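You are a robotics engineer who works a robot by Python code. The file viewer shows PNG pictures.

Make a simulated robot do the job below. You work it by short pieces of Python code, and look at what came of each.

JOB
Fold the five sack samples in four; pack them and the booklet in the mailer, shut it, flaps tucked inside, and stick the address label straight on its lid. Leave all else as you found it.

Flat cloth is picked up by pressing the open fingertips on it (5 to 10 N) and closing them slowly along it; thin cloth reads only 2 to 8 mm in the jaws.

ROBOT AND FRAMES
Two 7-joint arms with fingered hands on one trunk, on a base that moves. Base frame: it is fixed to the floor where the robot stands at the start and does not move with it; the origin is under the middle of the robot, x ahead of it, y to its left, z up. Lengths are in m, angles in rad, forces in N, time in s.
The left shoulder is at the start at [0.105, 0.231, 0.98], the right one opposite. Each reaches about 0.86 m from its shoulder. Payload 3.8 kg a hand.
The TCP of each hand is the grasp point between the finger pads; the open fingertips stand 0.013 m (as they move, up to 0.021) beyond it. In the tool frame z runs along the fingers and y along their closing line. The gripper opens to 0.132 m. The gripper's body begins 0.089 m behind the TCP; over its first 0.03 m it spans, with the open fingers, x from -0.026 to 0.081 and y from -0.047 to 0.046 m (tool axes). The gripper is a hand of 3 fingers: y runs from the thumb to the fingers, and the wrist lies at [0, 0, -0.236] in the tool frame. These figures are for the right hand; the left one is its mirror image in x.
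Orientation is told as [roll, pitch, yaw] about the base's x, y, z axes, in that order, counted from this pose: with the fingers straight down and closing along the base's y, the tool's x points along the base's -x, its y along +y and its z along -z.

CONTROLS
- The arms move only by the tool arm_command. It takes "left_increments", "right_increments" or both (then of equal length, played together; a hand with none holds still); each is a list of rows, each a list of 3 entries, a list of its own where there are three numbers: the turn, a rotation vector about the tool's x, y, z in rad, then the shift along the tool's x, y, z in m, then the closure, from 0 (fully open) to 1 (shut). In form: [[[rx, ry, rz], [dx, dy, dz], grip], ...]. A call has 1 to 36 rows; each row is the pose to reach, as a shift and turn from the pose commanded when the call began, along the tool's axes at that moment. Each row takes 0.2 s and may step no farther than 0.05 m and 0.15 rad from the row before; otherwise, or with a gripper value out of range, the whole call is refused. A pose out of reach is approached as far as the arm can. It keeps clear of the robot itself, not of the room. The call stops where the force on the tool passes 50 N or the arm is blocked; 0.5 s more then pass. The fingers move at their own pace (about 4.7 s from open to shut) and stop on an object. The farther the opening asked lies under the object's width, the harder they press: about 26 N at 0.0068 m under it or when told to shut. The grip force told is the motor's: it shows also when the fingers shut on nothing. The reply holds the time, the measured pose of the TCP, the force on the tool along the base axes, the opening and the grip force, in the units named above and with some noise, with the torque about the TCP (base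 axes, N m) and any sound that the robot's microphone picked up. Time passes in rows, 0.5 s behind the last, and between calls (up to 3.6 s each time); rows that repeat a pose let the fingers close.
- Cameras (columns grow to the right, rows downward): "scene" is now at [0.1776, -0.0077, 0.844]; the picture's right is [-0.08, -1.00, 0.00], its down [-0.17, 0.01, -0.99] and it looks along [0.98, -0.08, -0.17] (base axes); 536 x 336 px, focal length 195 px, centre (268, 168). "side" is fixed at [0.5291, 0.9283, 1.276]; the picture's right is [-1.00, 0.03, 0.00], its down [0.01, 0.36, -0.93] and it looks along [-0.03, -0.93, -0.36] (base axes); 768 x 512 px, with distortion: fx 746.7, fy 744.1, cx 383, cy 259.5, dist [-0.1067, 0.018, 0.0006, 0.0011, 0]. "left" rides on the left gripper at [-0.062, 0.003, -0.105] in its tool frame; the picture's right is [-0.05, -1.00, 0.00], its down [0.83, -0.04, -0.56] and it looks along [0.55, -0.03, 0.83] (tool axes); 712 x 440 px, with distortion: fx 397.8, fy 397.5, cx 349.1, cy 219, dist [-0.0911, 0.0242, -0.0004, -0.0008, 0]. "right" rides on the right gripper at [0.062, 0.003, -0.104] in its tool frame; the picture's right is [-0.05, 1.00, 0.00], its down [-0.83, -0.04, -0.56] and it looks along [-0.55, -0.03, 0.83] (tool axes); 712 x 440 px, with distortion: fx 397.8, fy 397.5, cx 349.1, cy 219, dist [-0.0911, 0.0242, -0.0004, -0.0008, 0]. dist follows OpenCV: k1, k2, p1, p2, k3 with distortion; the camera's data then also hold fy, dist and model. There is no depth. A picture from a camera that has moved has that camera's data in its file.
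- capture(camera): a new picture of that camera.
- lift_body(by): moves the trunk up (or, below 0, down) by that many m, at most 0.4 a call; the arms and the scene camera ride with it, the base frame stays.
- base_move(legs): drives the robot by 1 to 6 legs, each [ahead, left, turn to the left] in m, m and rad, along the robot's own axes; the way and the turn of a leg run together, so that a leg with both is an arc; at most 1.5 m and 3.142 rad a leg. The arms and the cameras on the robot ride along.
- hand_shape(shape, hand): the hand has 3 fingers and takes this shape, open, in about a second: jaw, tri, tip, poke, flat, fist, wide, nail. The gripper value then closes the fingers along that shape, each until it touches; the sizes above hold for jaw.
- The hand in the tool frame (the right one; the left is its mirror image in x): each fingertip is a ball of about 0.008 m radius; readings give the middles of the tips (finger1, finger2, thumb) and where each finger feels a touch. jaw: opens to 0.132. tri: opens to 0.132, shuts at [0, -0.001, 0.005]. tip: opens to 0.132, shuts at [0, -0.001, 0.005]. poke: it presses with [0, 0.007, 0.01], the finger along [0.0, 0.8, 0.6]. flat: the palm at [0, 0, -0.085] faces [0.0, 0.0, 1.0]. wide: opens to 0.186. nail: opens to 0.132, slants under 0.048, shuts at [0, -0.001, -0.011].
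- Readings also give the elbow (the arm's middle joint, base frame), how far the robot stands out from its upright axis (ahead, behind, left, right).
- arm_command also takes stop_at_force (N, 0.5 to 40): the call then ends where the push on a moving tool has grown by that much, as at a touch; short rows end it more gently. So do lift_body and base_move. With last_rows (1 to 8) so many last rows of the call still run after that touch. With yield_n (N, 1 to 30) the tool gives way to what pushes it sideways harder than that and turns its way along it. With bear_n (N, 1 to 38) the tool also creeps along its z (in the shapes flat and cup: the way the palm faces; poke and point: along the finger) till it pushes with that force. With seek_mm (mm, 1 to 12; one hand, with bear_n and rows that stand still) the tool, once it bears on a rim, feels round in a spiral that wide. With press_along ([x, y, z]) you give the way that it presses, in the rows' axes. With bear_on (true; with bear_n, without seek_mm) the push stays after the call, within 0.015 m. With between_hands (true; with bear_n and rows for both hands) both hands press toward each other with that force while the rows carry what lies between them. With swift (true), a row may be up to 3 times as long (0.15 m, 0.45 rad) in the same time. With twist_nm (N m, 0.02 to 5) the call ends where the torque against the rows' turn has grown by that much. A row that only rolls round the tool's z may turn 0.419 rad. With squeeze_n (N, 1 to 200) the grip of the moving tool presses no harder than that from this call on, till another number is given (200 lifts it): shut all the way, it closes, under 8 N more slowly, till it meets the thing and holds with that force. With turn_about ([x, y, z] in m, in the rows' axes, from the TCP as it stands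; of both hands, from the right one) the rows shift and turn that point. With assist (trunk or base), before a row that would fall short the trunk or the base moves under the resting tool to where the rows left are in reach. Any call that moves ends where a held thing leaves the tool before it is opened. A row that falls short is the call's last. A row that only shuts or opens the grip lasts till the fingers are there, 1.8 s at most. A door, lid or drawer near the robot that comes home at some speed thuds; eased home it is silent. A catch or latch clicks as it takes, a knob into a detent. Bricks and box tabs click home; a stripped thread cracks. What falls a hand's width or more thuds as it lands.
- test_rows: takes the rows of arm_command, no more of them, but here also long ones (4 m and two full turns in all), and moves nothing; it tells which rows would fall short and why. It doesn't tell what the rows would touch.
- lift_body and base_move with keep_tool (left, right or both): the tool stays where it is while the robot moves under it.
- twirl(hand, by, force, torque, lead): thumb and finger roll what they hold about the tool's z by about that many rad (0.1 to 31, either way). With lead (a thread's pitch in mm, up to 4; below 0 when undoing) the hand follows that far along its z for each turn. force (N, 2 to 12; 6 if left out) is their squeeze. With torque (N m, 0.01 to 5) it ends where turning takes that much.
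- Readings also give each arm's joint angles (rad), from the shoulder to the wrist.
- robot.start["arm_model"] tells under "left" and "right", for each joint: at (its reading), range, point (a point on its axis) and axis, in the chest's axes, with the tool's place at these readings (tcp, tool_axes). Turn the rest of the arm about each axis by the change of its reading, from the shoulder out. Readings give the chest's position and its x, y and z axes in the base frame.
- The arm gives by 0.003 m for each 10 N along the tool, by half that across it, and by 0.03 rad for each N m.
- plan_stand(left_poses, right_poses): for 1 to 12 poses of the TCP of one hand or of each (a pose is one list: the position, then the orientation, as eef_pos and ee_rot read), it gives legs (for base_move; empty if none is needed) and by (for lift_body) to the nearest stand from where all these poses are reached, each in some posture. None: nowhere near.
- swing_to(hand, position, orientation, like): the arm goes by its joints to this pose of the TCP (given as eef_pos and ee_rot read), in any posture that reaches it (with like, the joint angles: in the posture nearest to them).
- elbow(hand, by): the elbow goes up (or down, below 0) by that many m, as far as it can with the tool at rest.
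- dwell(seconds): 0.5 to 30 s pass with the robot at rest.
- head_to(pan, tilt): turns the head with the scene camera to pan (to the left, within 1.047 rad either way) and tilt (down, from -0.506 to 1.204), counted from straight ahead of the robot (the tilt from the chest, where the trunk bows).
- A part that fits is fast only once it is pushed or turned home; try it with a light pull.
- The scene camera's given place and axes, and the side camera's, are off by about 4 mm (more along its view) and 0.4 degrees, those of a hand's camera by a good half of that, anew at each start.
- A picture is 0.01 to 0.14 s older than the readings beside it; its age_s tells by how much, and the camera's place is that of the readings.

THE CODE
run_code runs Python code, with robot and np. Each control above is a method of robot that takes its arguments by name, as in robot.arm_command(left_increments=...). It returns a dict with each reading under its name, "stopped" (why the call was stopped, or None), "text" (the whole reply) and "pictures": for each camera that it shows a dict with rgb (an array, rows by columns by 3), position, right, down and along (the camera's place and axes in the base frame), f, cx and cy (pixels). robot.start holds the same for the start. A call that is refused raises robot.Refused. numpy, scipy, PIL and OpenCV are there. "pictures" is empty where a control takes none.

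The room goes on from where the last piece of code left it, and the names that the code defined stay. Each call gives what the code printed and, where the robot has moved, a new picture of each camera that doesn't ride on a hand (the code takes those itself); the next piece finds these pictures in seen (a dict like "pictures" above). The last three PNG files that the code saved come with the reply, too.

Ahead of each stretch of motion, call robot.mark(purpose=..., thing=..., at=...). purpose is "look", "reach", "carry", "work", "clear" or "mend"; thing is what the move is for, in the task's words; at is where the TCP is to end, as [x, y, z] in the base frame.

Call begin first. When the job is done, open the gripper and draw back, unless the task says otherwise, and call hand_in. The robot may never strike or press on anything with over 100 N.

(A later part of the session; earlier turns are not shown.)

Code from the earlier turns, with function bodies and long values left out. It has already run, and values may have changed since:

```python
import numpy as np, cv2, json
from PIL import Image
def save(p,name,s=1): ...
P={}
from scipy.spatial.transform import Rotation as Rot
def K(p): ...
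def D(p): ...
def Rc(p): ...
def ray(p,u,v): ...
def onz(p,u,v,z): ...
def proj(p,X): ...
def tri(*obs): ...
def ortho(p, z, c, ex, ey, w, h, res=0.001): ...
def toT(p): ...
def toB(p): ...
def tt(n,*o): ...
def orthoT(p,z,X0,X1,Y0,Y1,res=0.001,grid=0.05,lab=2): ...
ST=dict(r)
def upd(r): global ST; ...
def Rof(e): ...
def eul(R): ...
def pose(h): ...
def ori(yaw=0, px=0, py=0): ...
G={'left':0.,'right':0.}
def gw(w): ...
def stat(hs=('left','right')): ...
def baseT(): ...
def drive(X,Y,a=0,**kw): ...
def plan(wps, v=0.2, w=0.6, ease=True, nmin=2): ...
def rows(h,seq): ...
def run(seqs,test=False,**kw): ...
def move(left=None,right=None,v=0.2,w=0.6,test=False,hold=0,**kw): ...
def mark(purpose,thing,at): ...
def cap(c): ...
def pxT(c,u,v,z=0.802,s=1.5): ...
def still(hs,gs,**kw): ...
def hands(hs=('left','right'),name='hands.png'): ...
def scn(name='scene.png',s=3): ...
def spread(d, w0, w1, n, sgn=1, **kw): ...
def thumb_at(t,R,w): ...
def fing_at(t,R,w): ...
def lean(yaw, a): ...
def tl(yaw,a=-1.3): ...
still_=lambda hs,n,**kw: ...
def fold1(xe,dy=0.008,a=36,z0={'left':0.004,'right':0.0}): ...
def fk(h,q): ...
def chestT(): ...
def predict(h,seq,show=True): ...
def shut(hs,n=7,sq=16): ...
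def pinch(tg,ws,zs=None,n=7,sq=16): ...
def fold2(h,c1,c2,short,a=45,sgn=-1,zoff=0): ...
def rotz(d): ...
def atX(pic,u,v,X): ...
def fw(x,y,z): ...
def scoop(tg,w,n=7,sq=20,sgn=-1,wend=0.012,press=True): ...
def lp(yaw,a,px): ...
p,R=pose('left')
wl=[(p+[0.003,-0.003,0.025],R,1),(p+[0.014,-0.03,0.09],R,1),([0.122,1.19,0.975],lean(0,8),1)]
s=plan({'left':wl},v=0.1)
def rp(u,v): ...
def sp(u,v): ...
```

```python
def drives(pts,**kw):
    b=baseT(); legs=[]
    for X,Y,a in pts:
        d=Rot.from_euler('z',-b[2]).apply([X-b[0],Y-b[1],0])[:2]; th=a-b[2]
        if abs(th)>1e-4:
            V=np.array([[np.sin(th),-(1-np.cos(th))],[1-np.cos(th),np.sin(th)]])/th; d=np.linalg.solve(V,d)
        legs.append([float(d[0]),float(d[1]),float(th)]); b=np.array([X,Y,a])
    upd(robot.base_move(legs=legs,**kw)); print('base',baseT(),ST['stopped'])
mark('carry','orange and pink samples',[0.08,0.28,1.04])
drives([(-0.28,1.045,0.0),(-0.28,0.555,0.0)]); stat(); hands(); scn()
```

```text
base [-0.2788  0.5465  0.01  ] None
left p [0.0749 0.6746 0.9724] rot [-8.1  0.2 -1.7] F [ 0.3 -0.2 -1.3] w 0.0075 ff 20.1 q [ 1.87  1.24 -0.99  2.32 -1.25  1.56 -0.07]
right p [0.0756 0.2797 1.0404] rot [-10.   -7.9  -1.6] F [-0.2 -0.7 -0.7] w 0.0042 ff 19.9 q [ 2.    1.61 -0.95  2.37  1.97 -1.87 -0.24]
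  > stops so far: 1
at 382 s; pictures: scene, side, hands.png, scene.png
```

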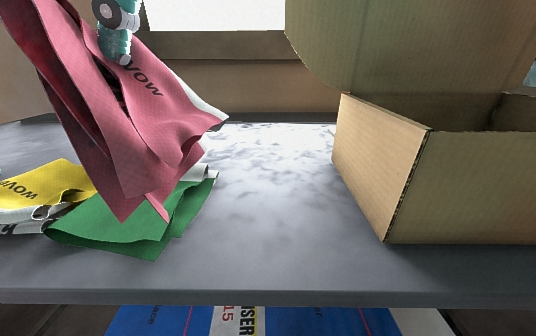

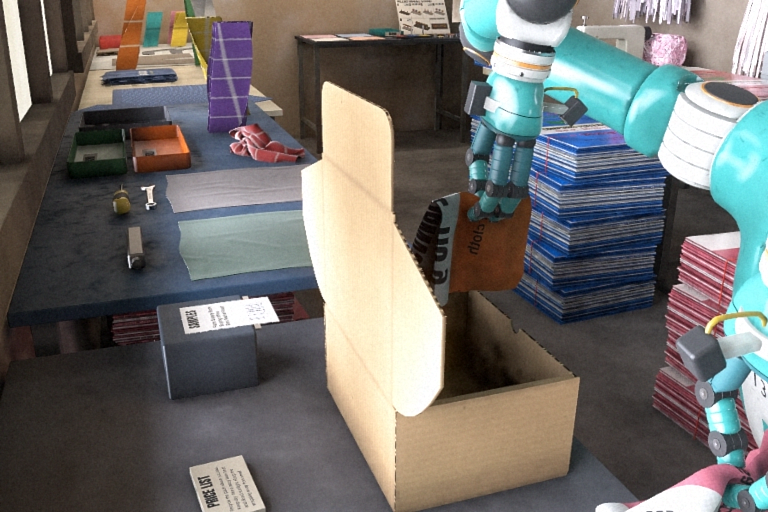

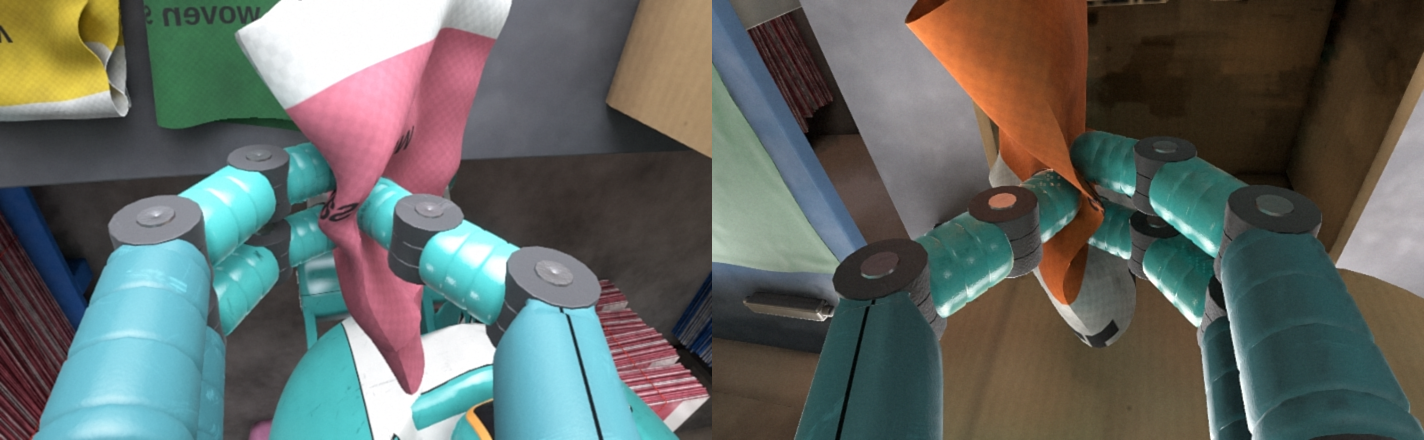

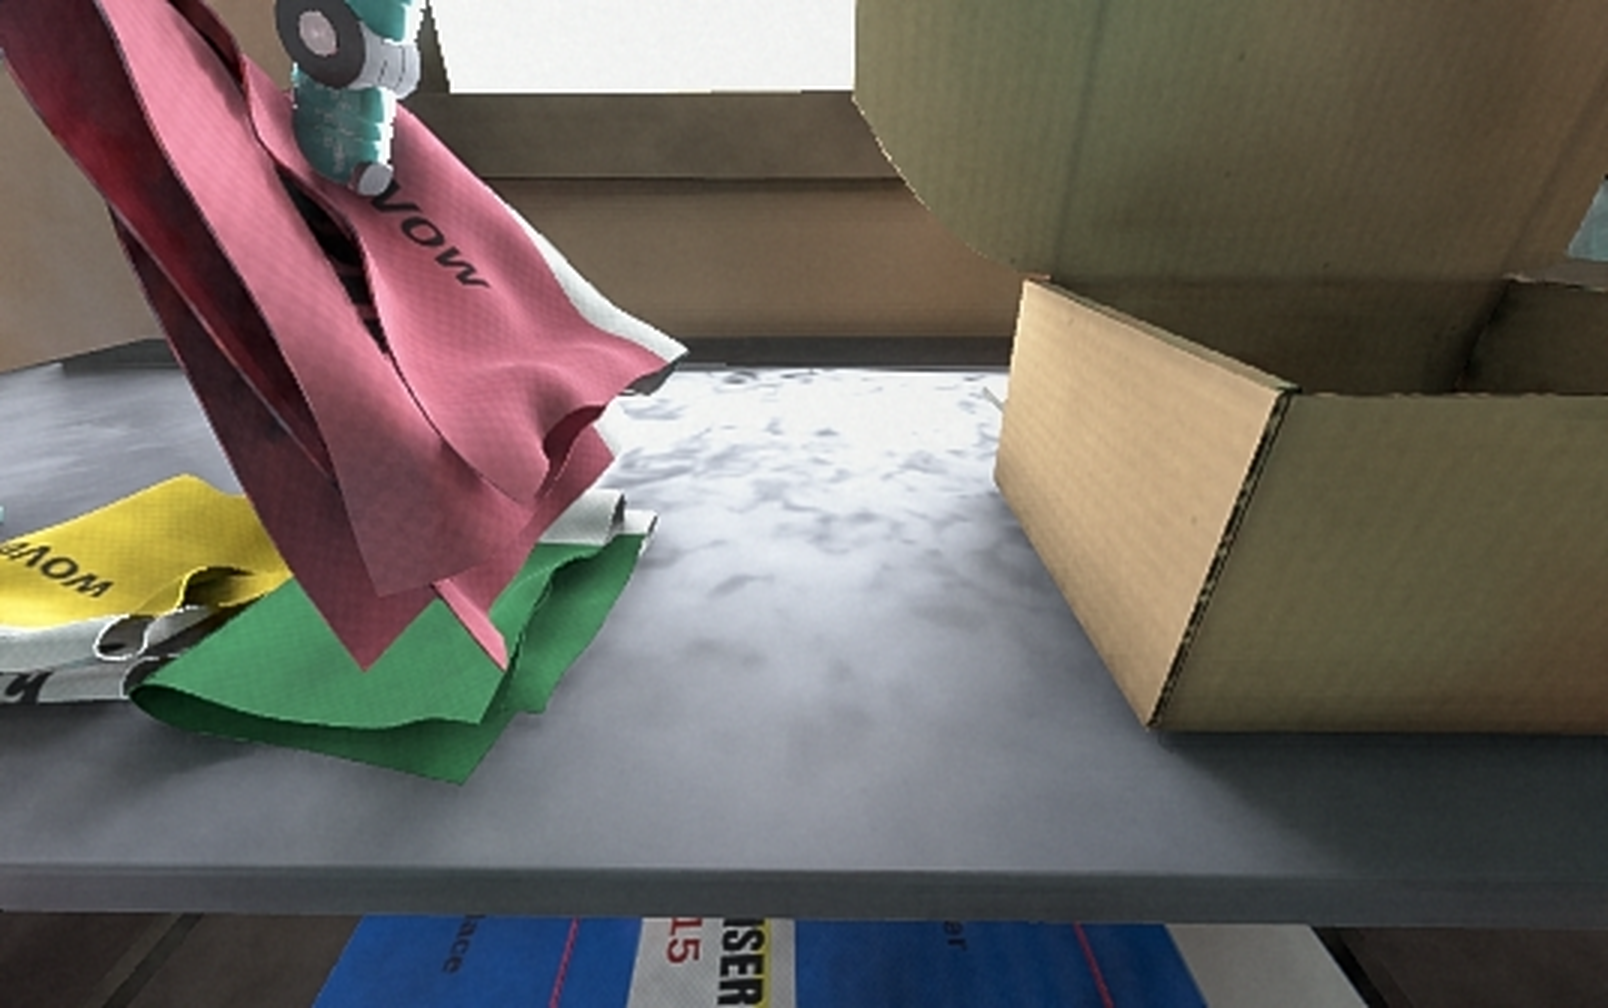

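```python
cap('side'); S=P['side']; Sc=P['scene']
tt('FL bot',(Sc,1153/3,728/3),(S,569,472),(P['left'],607,103)); tt('FL top',(Sc,1280/3,391/3),(S,579,377)); tt('BL top',(Sc,1026/3,281/3),(S,397,412)); tt('BL bot',(Sc,996/3,481/3),(S,396,510))
print(pxT('scene',1153,728,0.803,3),pxT('left',607,103,0.8077,1),pxT('scene',996,481,0.803,3))
print('inner BL floor',pxT('right',1283-712,175,0.808,1))
tt('orange far corner',(Sc,1570/3,258/3),(S,413,262))
save(S,'side.png',2); save(P['right'],'r.png',2)
```

```text
FL bot [0.0474 0.4403 0.8026] [0.0003, 0.0008, 0.0009]
FL top [0.049  0.4412 0.915 ] [0.0002, 0.0002]
BL top [0.2339 0.4419 0.9149] [0.0005, 0.0005]
BL bot [0.2324 0.439  0.802 ] [0.0018, 0.0018]
[0.0468 0.4405 0.803 ] [0.0501 0.4451 0.8077] [0.2275 0.4419 0.803 ]
inner BL floor [0.2291 0.4367 0.808 ]
orange far corner [0.1529 0.2562 0.9541] [0.0226, 0.0226]
at 385 s; pictures: side.png, r.png
```

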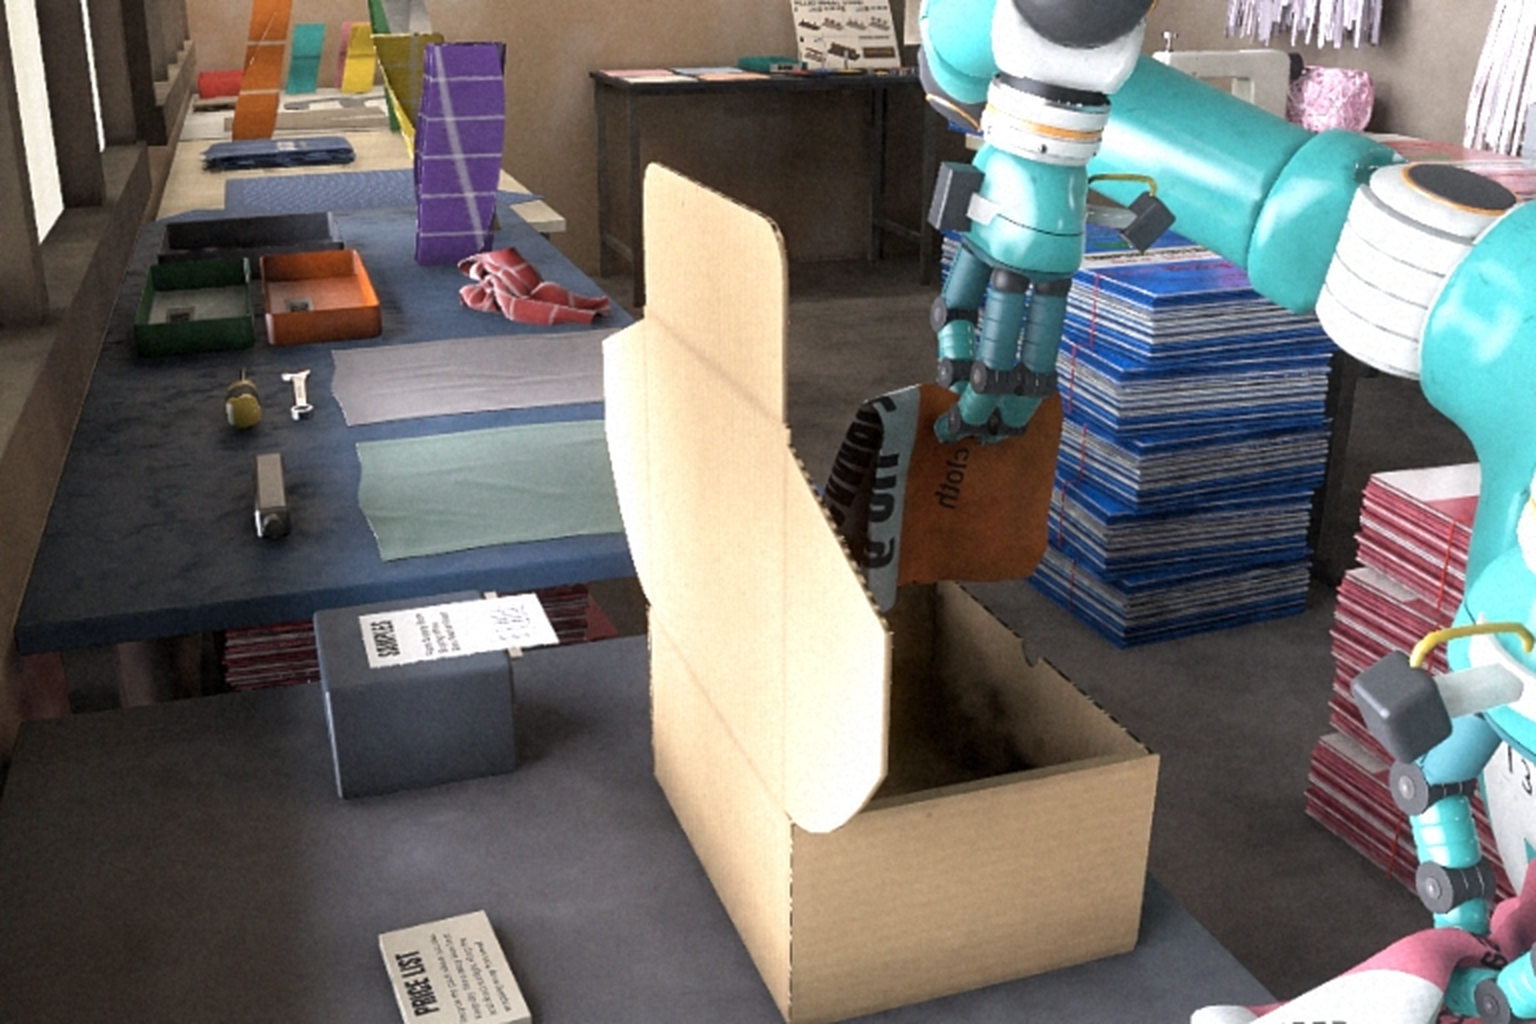

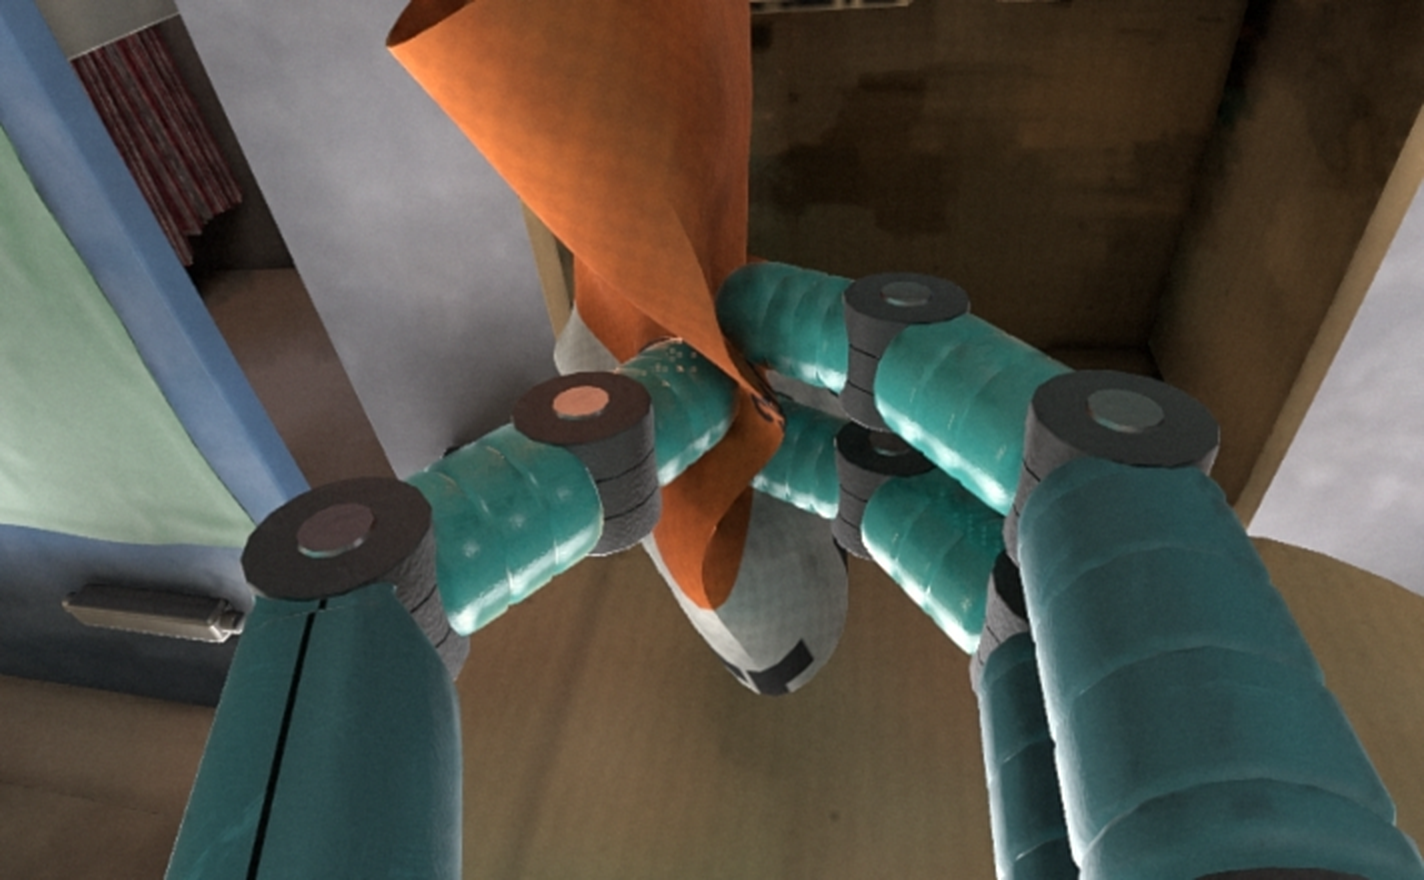

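```python
wr=[([0.135,0.278,1.025],lp(0,10,3),1),([0.146,0.272,0.96],lp(0,10,0),1),([0.147,0.27,0.922],lp(0,12,0),1),([0.147,0.292,0.888],lp(0,16,0),1),([0.147,0.321,0.855],lp(0,20,0),1),([0.147,0.337,0.836],lp(0,22,0),1)]
s=plan({'right':wr},v=[0.12,0.12,0.1,0.08,0.08,0.06]); _=predict('right',s['right'])
mark('carry','orange sample',wr[-1][0])
run(s); stat(); hands(); save(P['right'],'r.png',2)
```

```text
[ 1.99  1.58 -0.97  2.31  1.94 -1.88 -0.28] elb [-0.039  0.048  1.204] wr [0.064 0.321 1.271] 0.0
[ 1.91  1.48 -1.04  2.13  1.83 -1.87 -0.43] elb [-0.011  0.061  1.185] wr [0.132 0.318 1.243] 0.0
[ 1.77  1.46 -1.12  2.15  1.69 -1.76 -0.44] elb [-0.005  0.058  1.159] wr [0.147 0.316 1.171] 0.0
[ 1.73  1.34 -1.19  2.17  1.57 -1.77 -0.34] elb [0.022 0.077 1.136] wr [0.147 0.348 1.123] 0.0
[ 1.72  1.17 -1.27  2.13  1.48 -1.81 -0.21] elb [0.058 0.112 1.111] wr [0.147 0.396 1.082] 0.0
[ 1.71  1.06 -1.32  2.09  1.43 -1.83 -0.15] elb [0.076 0.138 1.094] wr [0.147 0.426 1.055] 0.0001
[ 1.71  1.06 -1.32  2.09  1.43 -1.83 -0.15] elb [0.076 0.138 1.094] wr [0.147 0.426 1.055] 0.0001
left p [0.0745 0.6738 0.9722] rot [-8.1  0.2 -1.7] F [ 0.2 -0.1 -1.3] w 0.0075 ff 19.8 q [ 1.86  1.24 -0.99  2.32 -1.25  1.56 -0.07]
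right p [0.1472 0.3369 0.8359] rot [-22.    0.   -0.1] F [ 0.4 -0.7  0. ] w 0.0039 ff 19.8 q [ 1.76  1.07 -1.38  2.09  1.45 -1.79 -0.14]
  > right joints allow a turn about the tool's z of: [3.142, -2.793]
  > stops so far: 1
at 388 s; pictures: scene, side, hands.png, r.png
```

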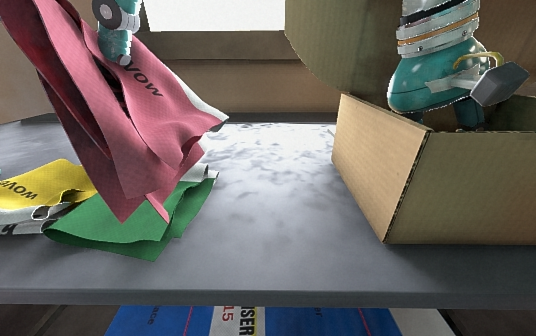

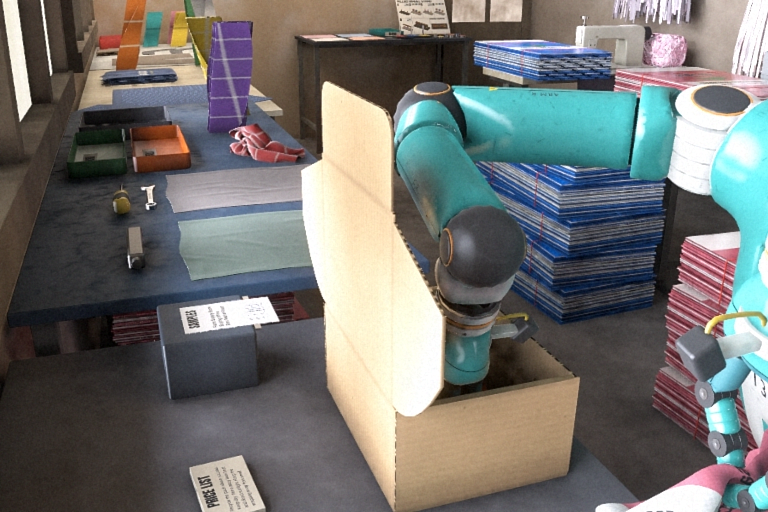

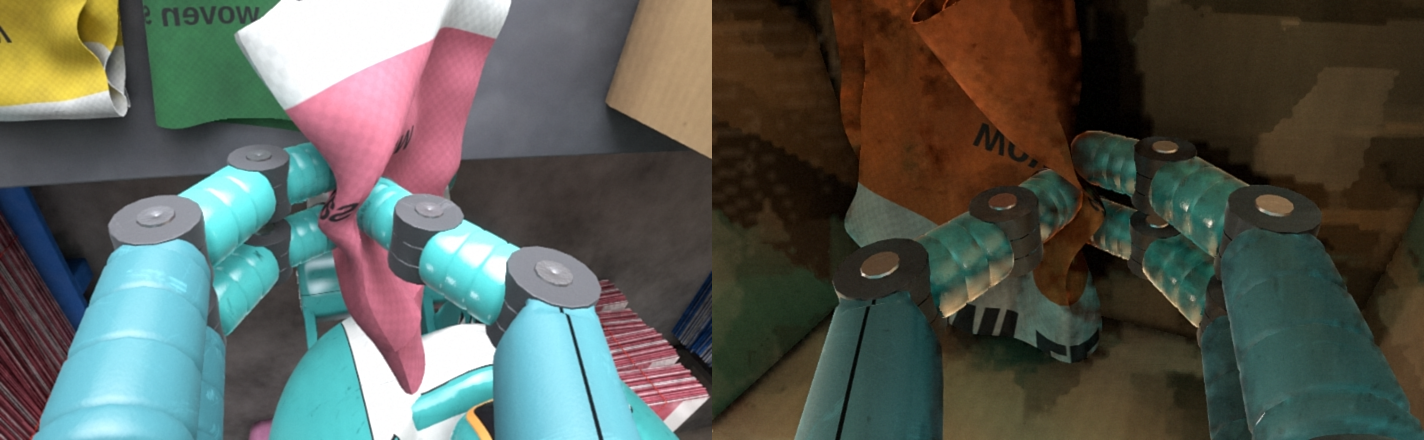

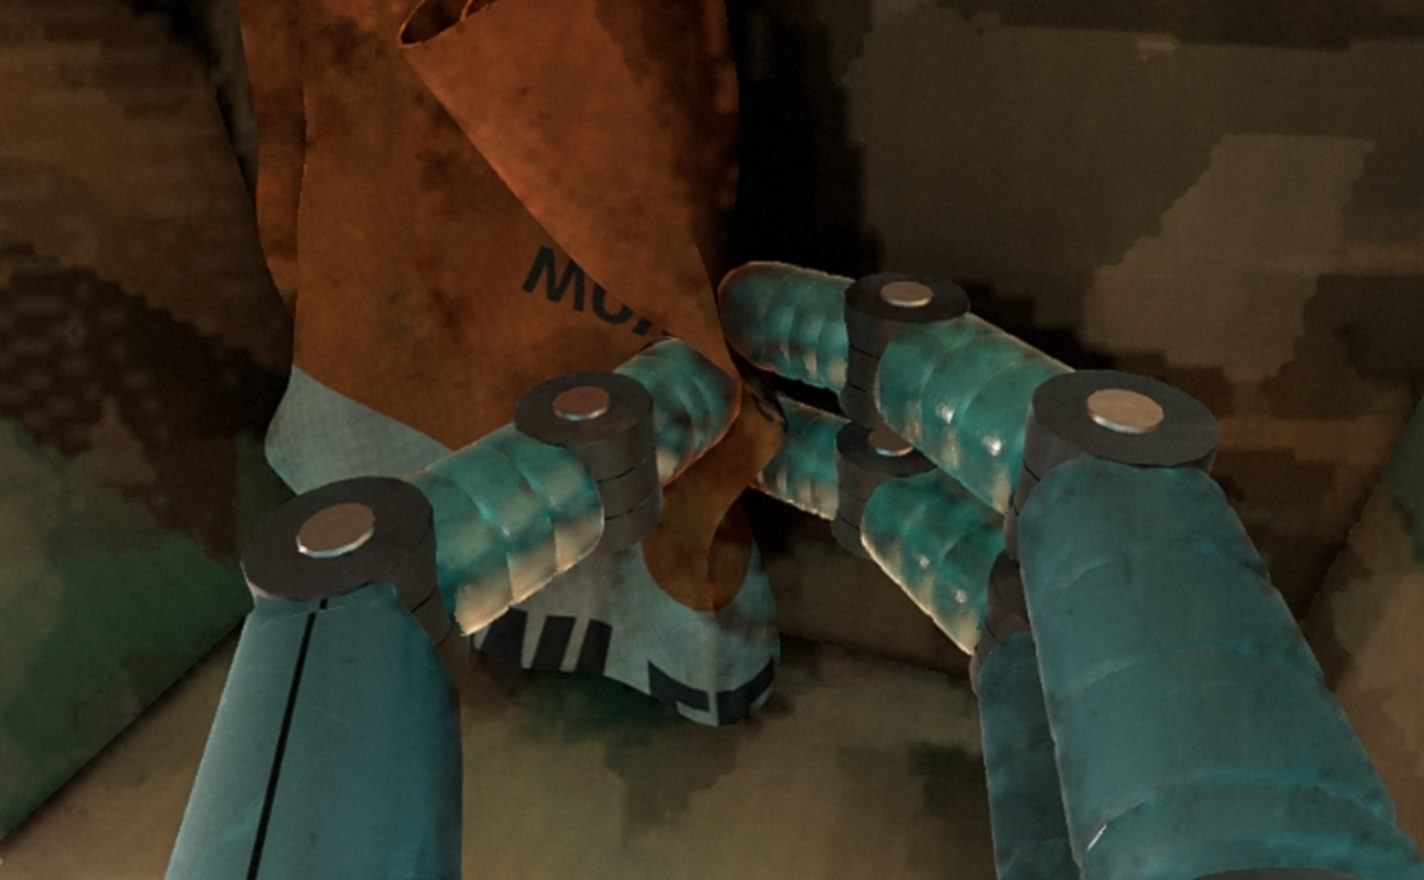

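```python
print(pxT('right',245,50,0.812,2),pxT('right',290,380,0.815,2),pxT('right',540,670,0.825,2))
p,R=pose('right'); g=gw(0.032)
mark('clear','orange sample',p+[0,0.02,0.06])
run({'right':[(p+[0,0,-0.004],R,1),(p+[0,0,-0.004],R,g)]})
move(right=[(p+[0,0.018,-0.003],lean(0,10),g),(p+[0,0.026,0.015],lean(0,5),g),(p+[0,0.01,0.07],lean(0,5),g)],v=0.07); stat(['right']); 
def bright(c,name,s=2,gam=0.6):
    im=cap(c)['rgb']; im=(255*(im/255.)**gam).astype(np.uint8); Image.fromarray(im).resize((im.shape[1]*s,im.shape[0]*s),Image.LANCZOS).save(name)
def boxview(c,z,name='o.png'):
    im=orthoT(P[c],z,0.02,0.27,0.17,0.47,res=0.0004); im=(255*(im/255.)**0.7).astype(np.uint8).copy()
    cv2.rectangle(im,(int((0.47-0.433)/0.0004),int((0.27-0.231)/0.0004)),(int((0.47-0.206)/0.0004),int((0.27-0.05)/0.0004)),(0,255,0),1); Image.fromarray(im).save(name)
bright('right','r.png'); boxview('right',0.82)
```

```text
[0.1    0.2348 0.812 ] [0.1753 0.2175 0.815 ] [0.2449 0.2834 0.825 ]
right p [0.1466 0.3466 0.9056] rot [-5.3  0.1 -0. ] F [-0.5 -0.4 -0.5] w 0.033 ff 0.0 q [ 1.77  1.28 -1.17  2.15  1.66 -1.66 -0.28]
  > right joints allow a turn about the tool's z of: [3.316, -2.618]
  > stops so far: 1
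at 392 s; pictures: scene, side, r.png, o.png
```

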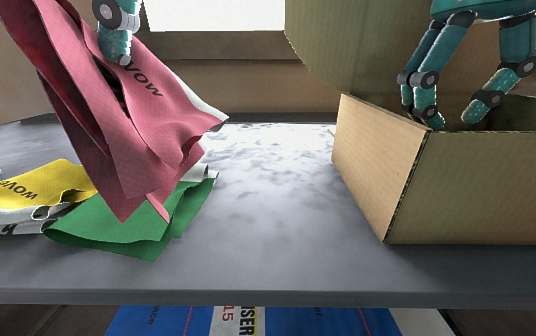

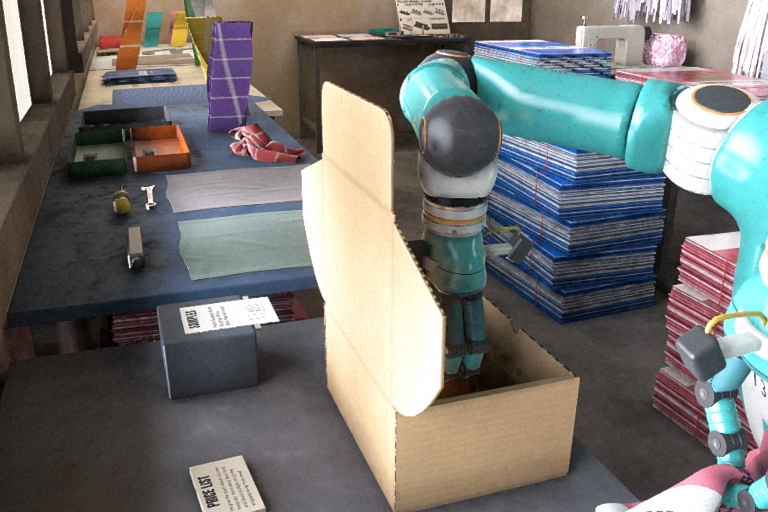

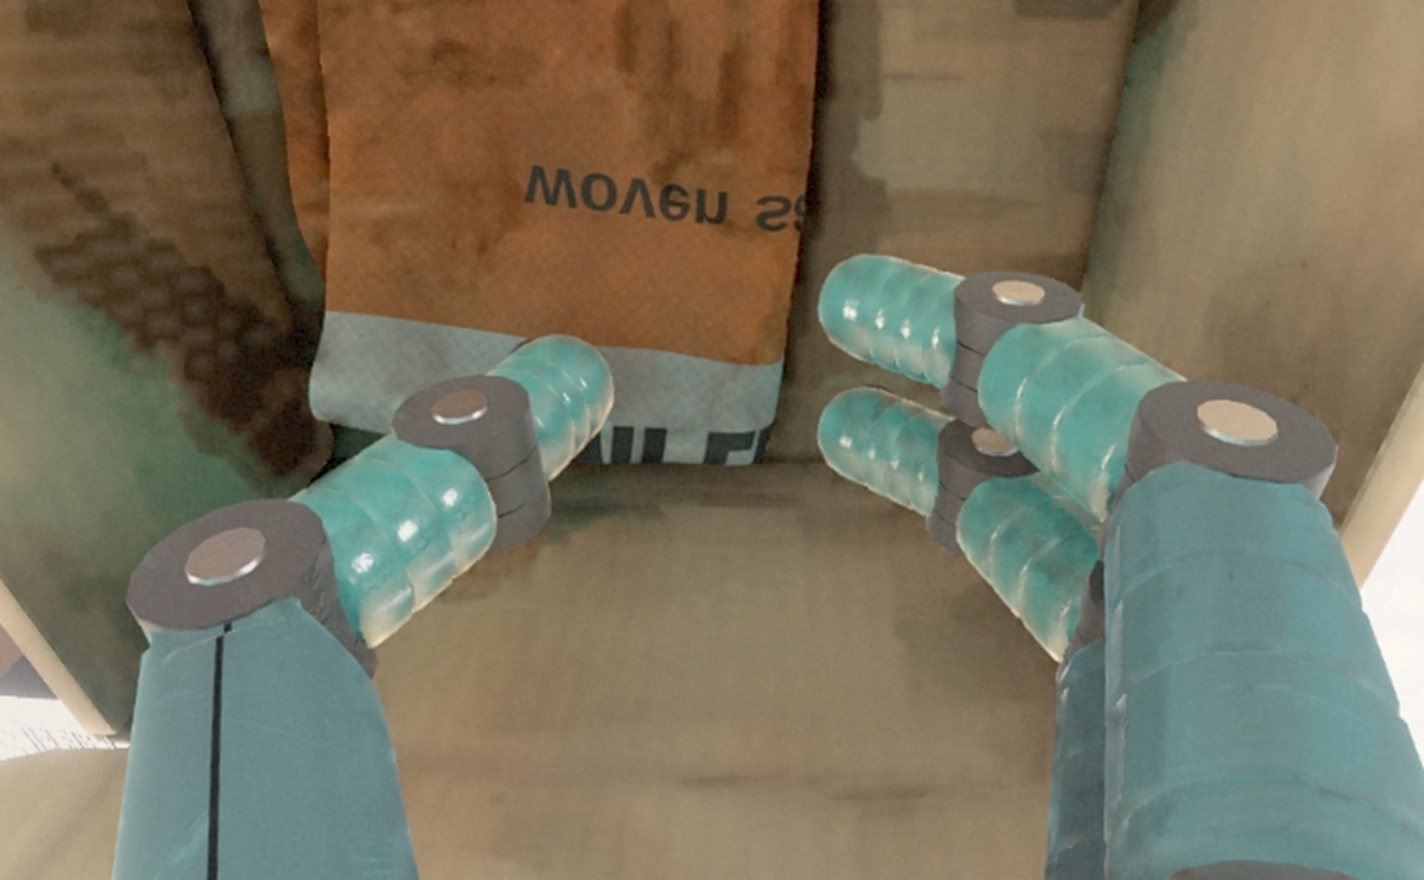

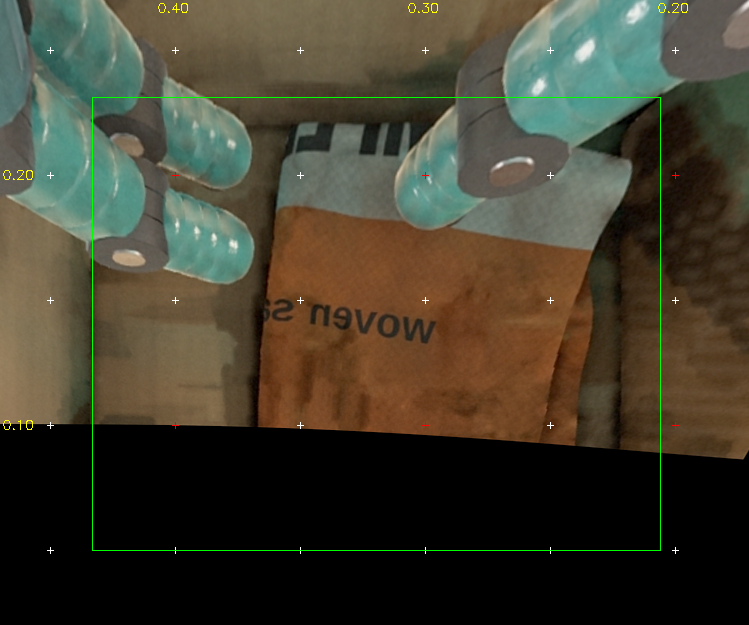

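```python
cap('scene'); cap('side'); S=P['side']; Sc=P['scene']
Image.fromarray(Sc['rgb'][0:260,320:536]).resize((1080,1300),Image.LANCZOS).save('s.png')
Image.fromarray(S['rgb'][200:512,380:620]).resize((960,1248),Image.LANCZOS).save('o.png')
p,R=pose('right')
for nm,(u,v),X in [('f1',(428,79),p[0]-0.02),('f2',(403,79),p[0]+0.005),('th',(524,68),p[0]-0.008)]:
    q=atX(Sc,u,v,X); print(nm,R.T@(q+[0,0.004,0]-p))
```

```text
f1 [ 0.0201  0.0504 -0.0421]
f2 [-0.0049  0.0597 -0.0412]
th [ 0.0081 -0.0509 -0.0422]
at 392 s; pictures: s.png, o.png
```

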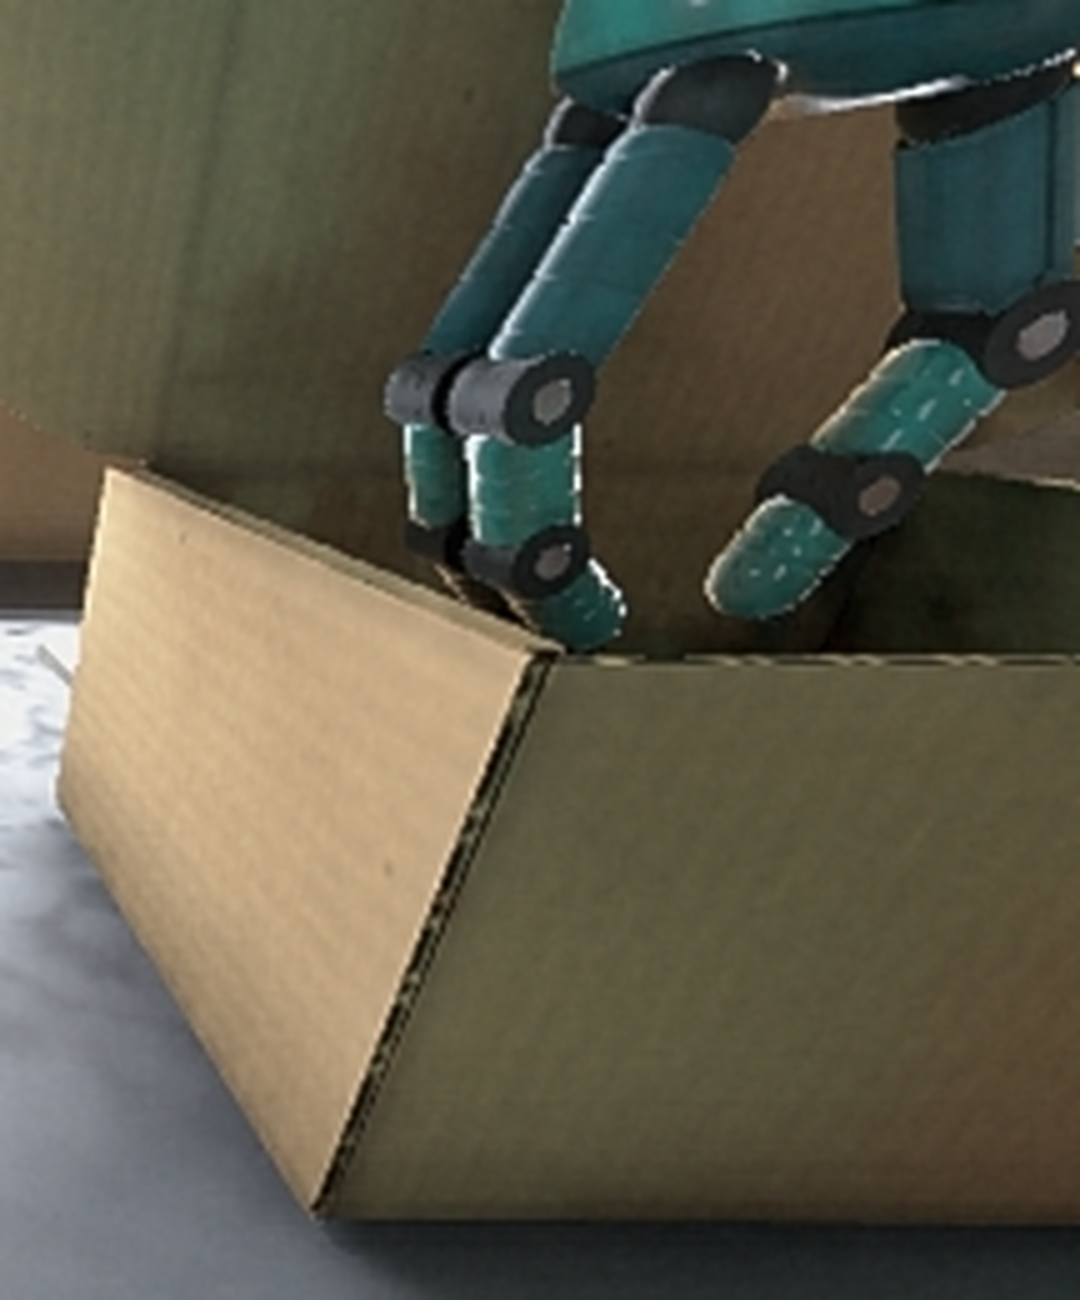

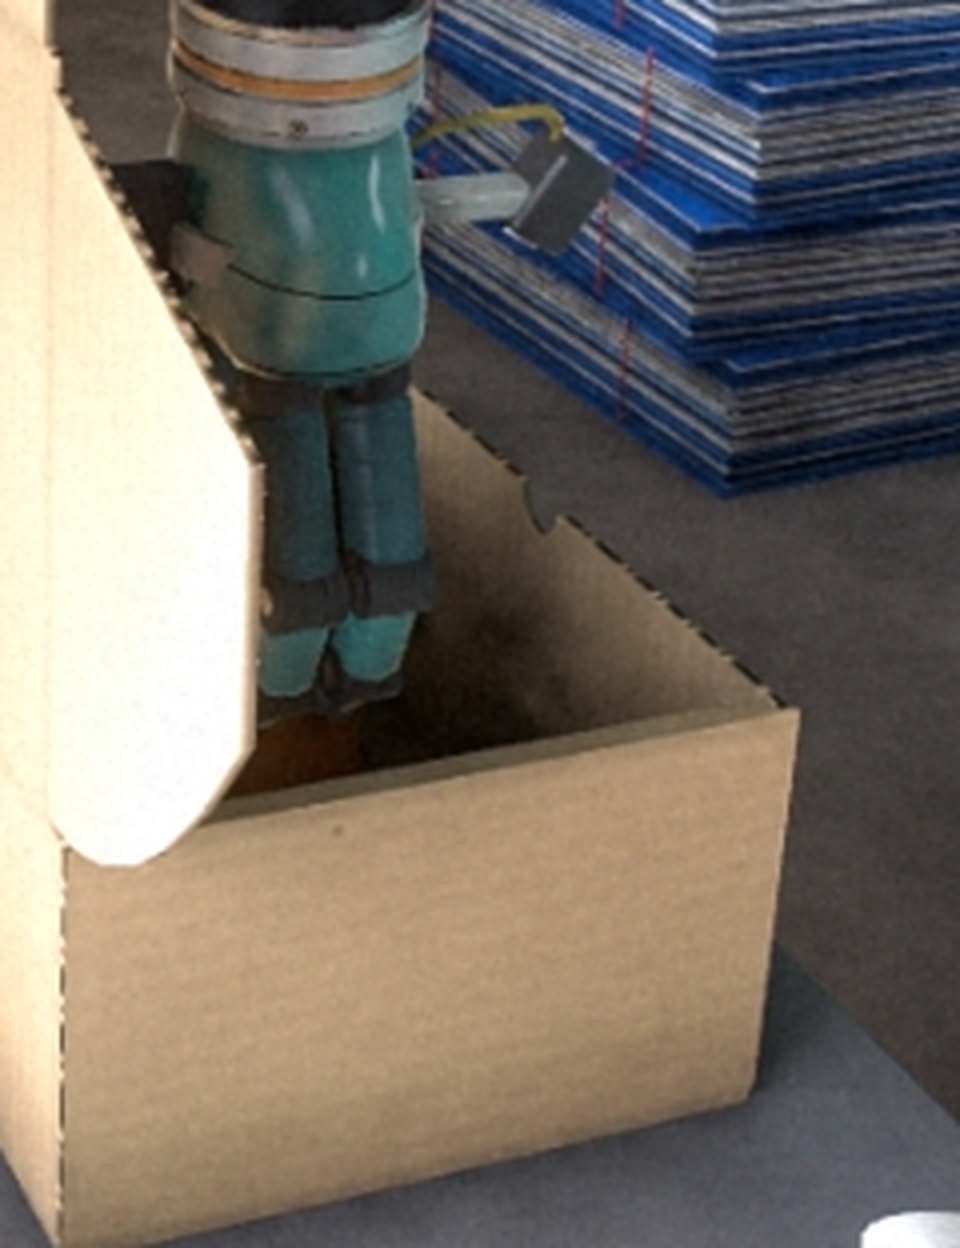

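```python
p,R=pose('right'); g=G['right']
wr=[([0.14,0.33,0.96],lean(0,3),g),([0.09,0.18,1.0],lean(15,-5),g),([0.06,0.06,0.99],lean(30,-10),g)]
wl=[([0.08,0.655,1.02],lean(8,8),1),([0.105,0.52,1.045],lean(45,10),1),([0.152,0.335,1.035],lean(90,12),1)]
s=plan({'left':wl,'right':wr},v=0.2,w=0.7); _=predict('left',s['left']); _=predict('right',s['right'])
print([round(np.linalg.norm(a[0]-b[0]),3) for a,b in zip(s['left'],s['right'])])
run(s,test=True);
```

```text
[ 1.92  1.22 -0.98  2.29 -1.21  1.58 -0.  ] elb [0.04  0.993 1.17 ] wr [0.076 0.702 1.226] 0.0
[ 2.12  1.03 -1.04  2.15 -1.2   1.61  0.49] elb [0.072 0.931 1.207] wr [0.074 0.639 1.27 ] 0.0
[ 2.28  0.74 -1.16  1.93 -1.29  1.58  0.97] elb [0.096 0.835 1.234] wr [0.076 0.54  1.278] 0.0
[ 2.4   0.44 -1.28  1.58 -1.35  1.58  1.33] elb [0.09  0.73  1.248] wr [0.086 0.432 1.275] 0.0
[ 2.48  0.12 -1.35  1.09 -1.35  1.61  1.5 ] elb [0.056 0.629 1.239] wr [0.103 0.335 1.266] 0.0
[ 2.48  0.12 -1.35  1.09 -1.35  1.61  1.5 ] elb [0.056 0.629 1.239] wr [0.103 0.335 1.266] 0.0
[ 1.8   1.32 -1.13  2.15  1.72 -1.68 -0.3 ] elb [0.03  0.085 1.15 ] wr [0.145 0.361 1.164] 0.0
[ 1.79  1.64 -1.01  2.18  1.92 -1.67 -0.65] elb [-0.054  0.033  1.182] wr [0.121 0.272 1.222] 0.0
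[ 1.67  2.01 -1.02  2.12  2.06 -1.59 -1.25] elb [-0.168  0.01   1.211] wr [0.094 0.152 1.235] 0.0
[ 1.64  2.15 -1.13  1.99  2.1  -1.59 -1.68] elb [-0.209  0.013  1.222] wr [0.083 0.075 1.232] 0.0
[ 1.62  2.19 -1.21  1.87  2.12 -1.6  -1.97] elb [-0.218  0.014  1.223] wr [0.08  0.025 1.223] 0.0
[ 1.62  2.19 -1.21  1.87  2.12 -1.6  -1.97] elb [-0.218  0.014  1.223] wr [0.08  0.025 1.223] 0.0
[np.float64(0.339), np.float64(0.336), np.float64(0.335), np.float64(0.338), np.float64(0.342), np.float64(0.345), np.float64(0.342), np.float64(0.337), np.float64(0.33), np.float64(0.322), np.float64(0.312), np.float64(0.3), np.float64(0.293)]
every row is in reach
left fingertips at the last pose, as now bent (base frame): [[0.442, 0.253, 1.03], [0.449, 0.23, 1.03], [0.46, 0.246, 1.036]]
right fingertips at the last pose, as now bent (base frame): [[0.42, -0.038, 0.989], [0.436, -0.021, 0.989], [0.463, -0.062, 0.981]]
at 392 s; pictures: scene, side
```

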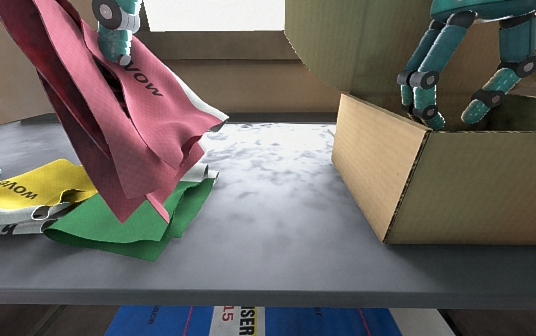

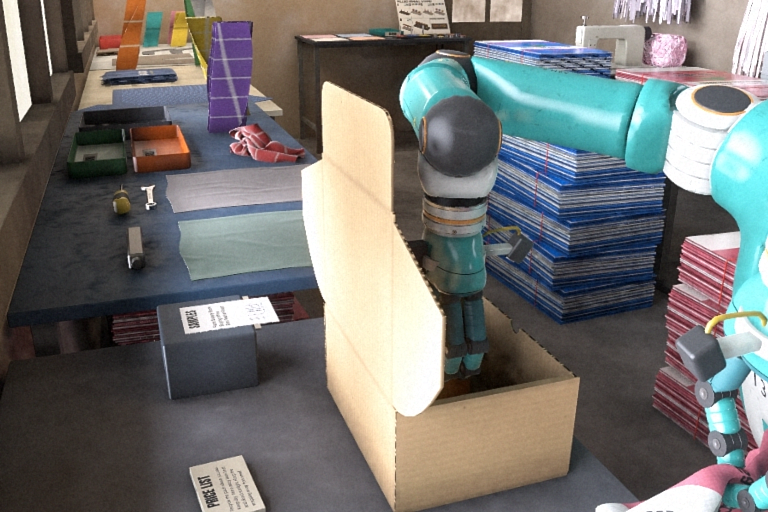

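```python
wr=[([0.14,0.33,0.96],lean(0,3),g),([0.095,0.20,0.985],lean(15,-3),g),([0.06,0.085,0.97],lean(30,-6),g)]
s=plan({'left':wl,'right':wr},v=0.2,w=0.7)
mark('carry','pink sample',[0.12,0.323,0.852])
run(s); stat(); hands(); scn(); save(cap('side'),'side.png',2)
```

```text
left p [0.1523 0.3356 1.0349] rot [-12.   -0.3  90. ] F [ 0.4  0.3 -0.8] w 0.0075 ff 19.8 q [ 2.48  0.12 -1.33  1.09 -1.37  1.62  1.5 ]
right p [0.0604 0.0846 0.9697] rot [ 6.1 -0.2 29.9] F [-0.3  0.4 -0.5] w 0.033 ff 0.1 q [ 1.64  2.2  -1.23  2.02  2.05 -1.5  -1.84]
  > left joints allow a turn about the tool's z of: [4.363, -1.571]
  > right joints allow a turn about the tool's z of: [5.236, -1.047]
  > stops so far: 1
at 395 s; pictures: scene, side, hands.png, scene.png, side.png
```

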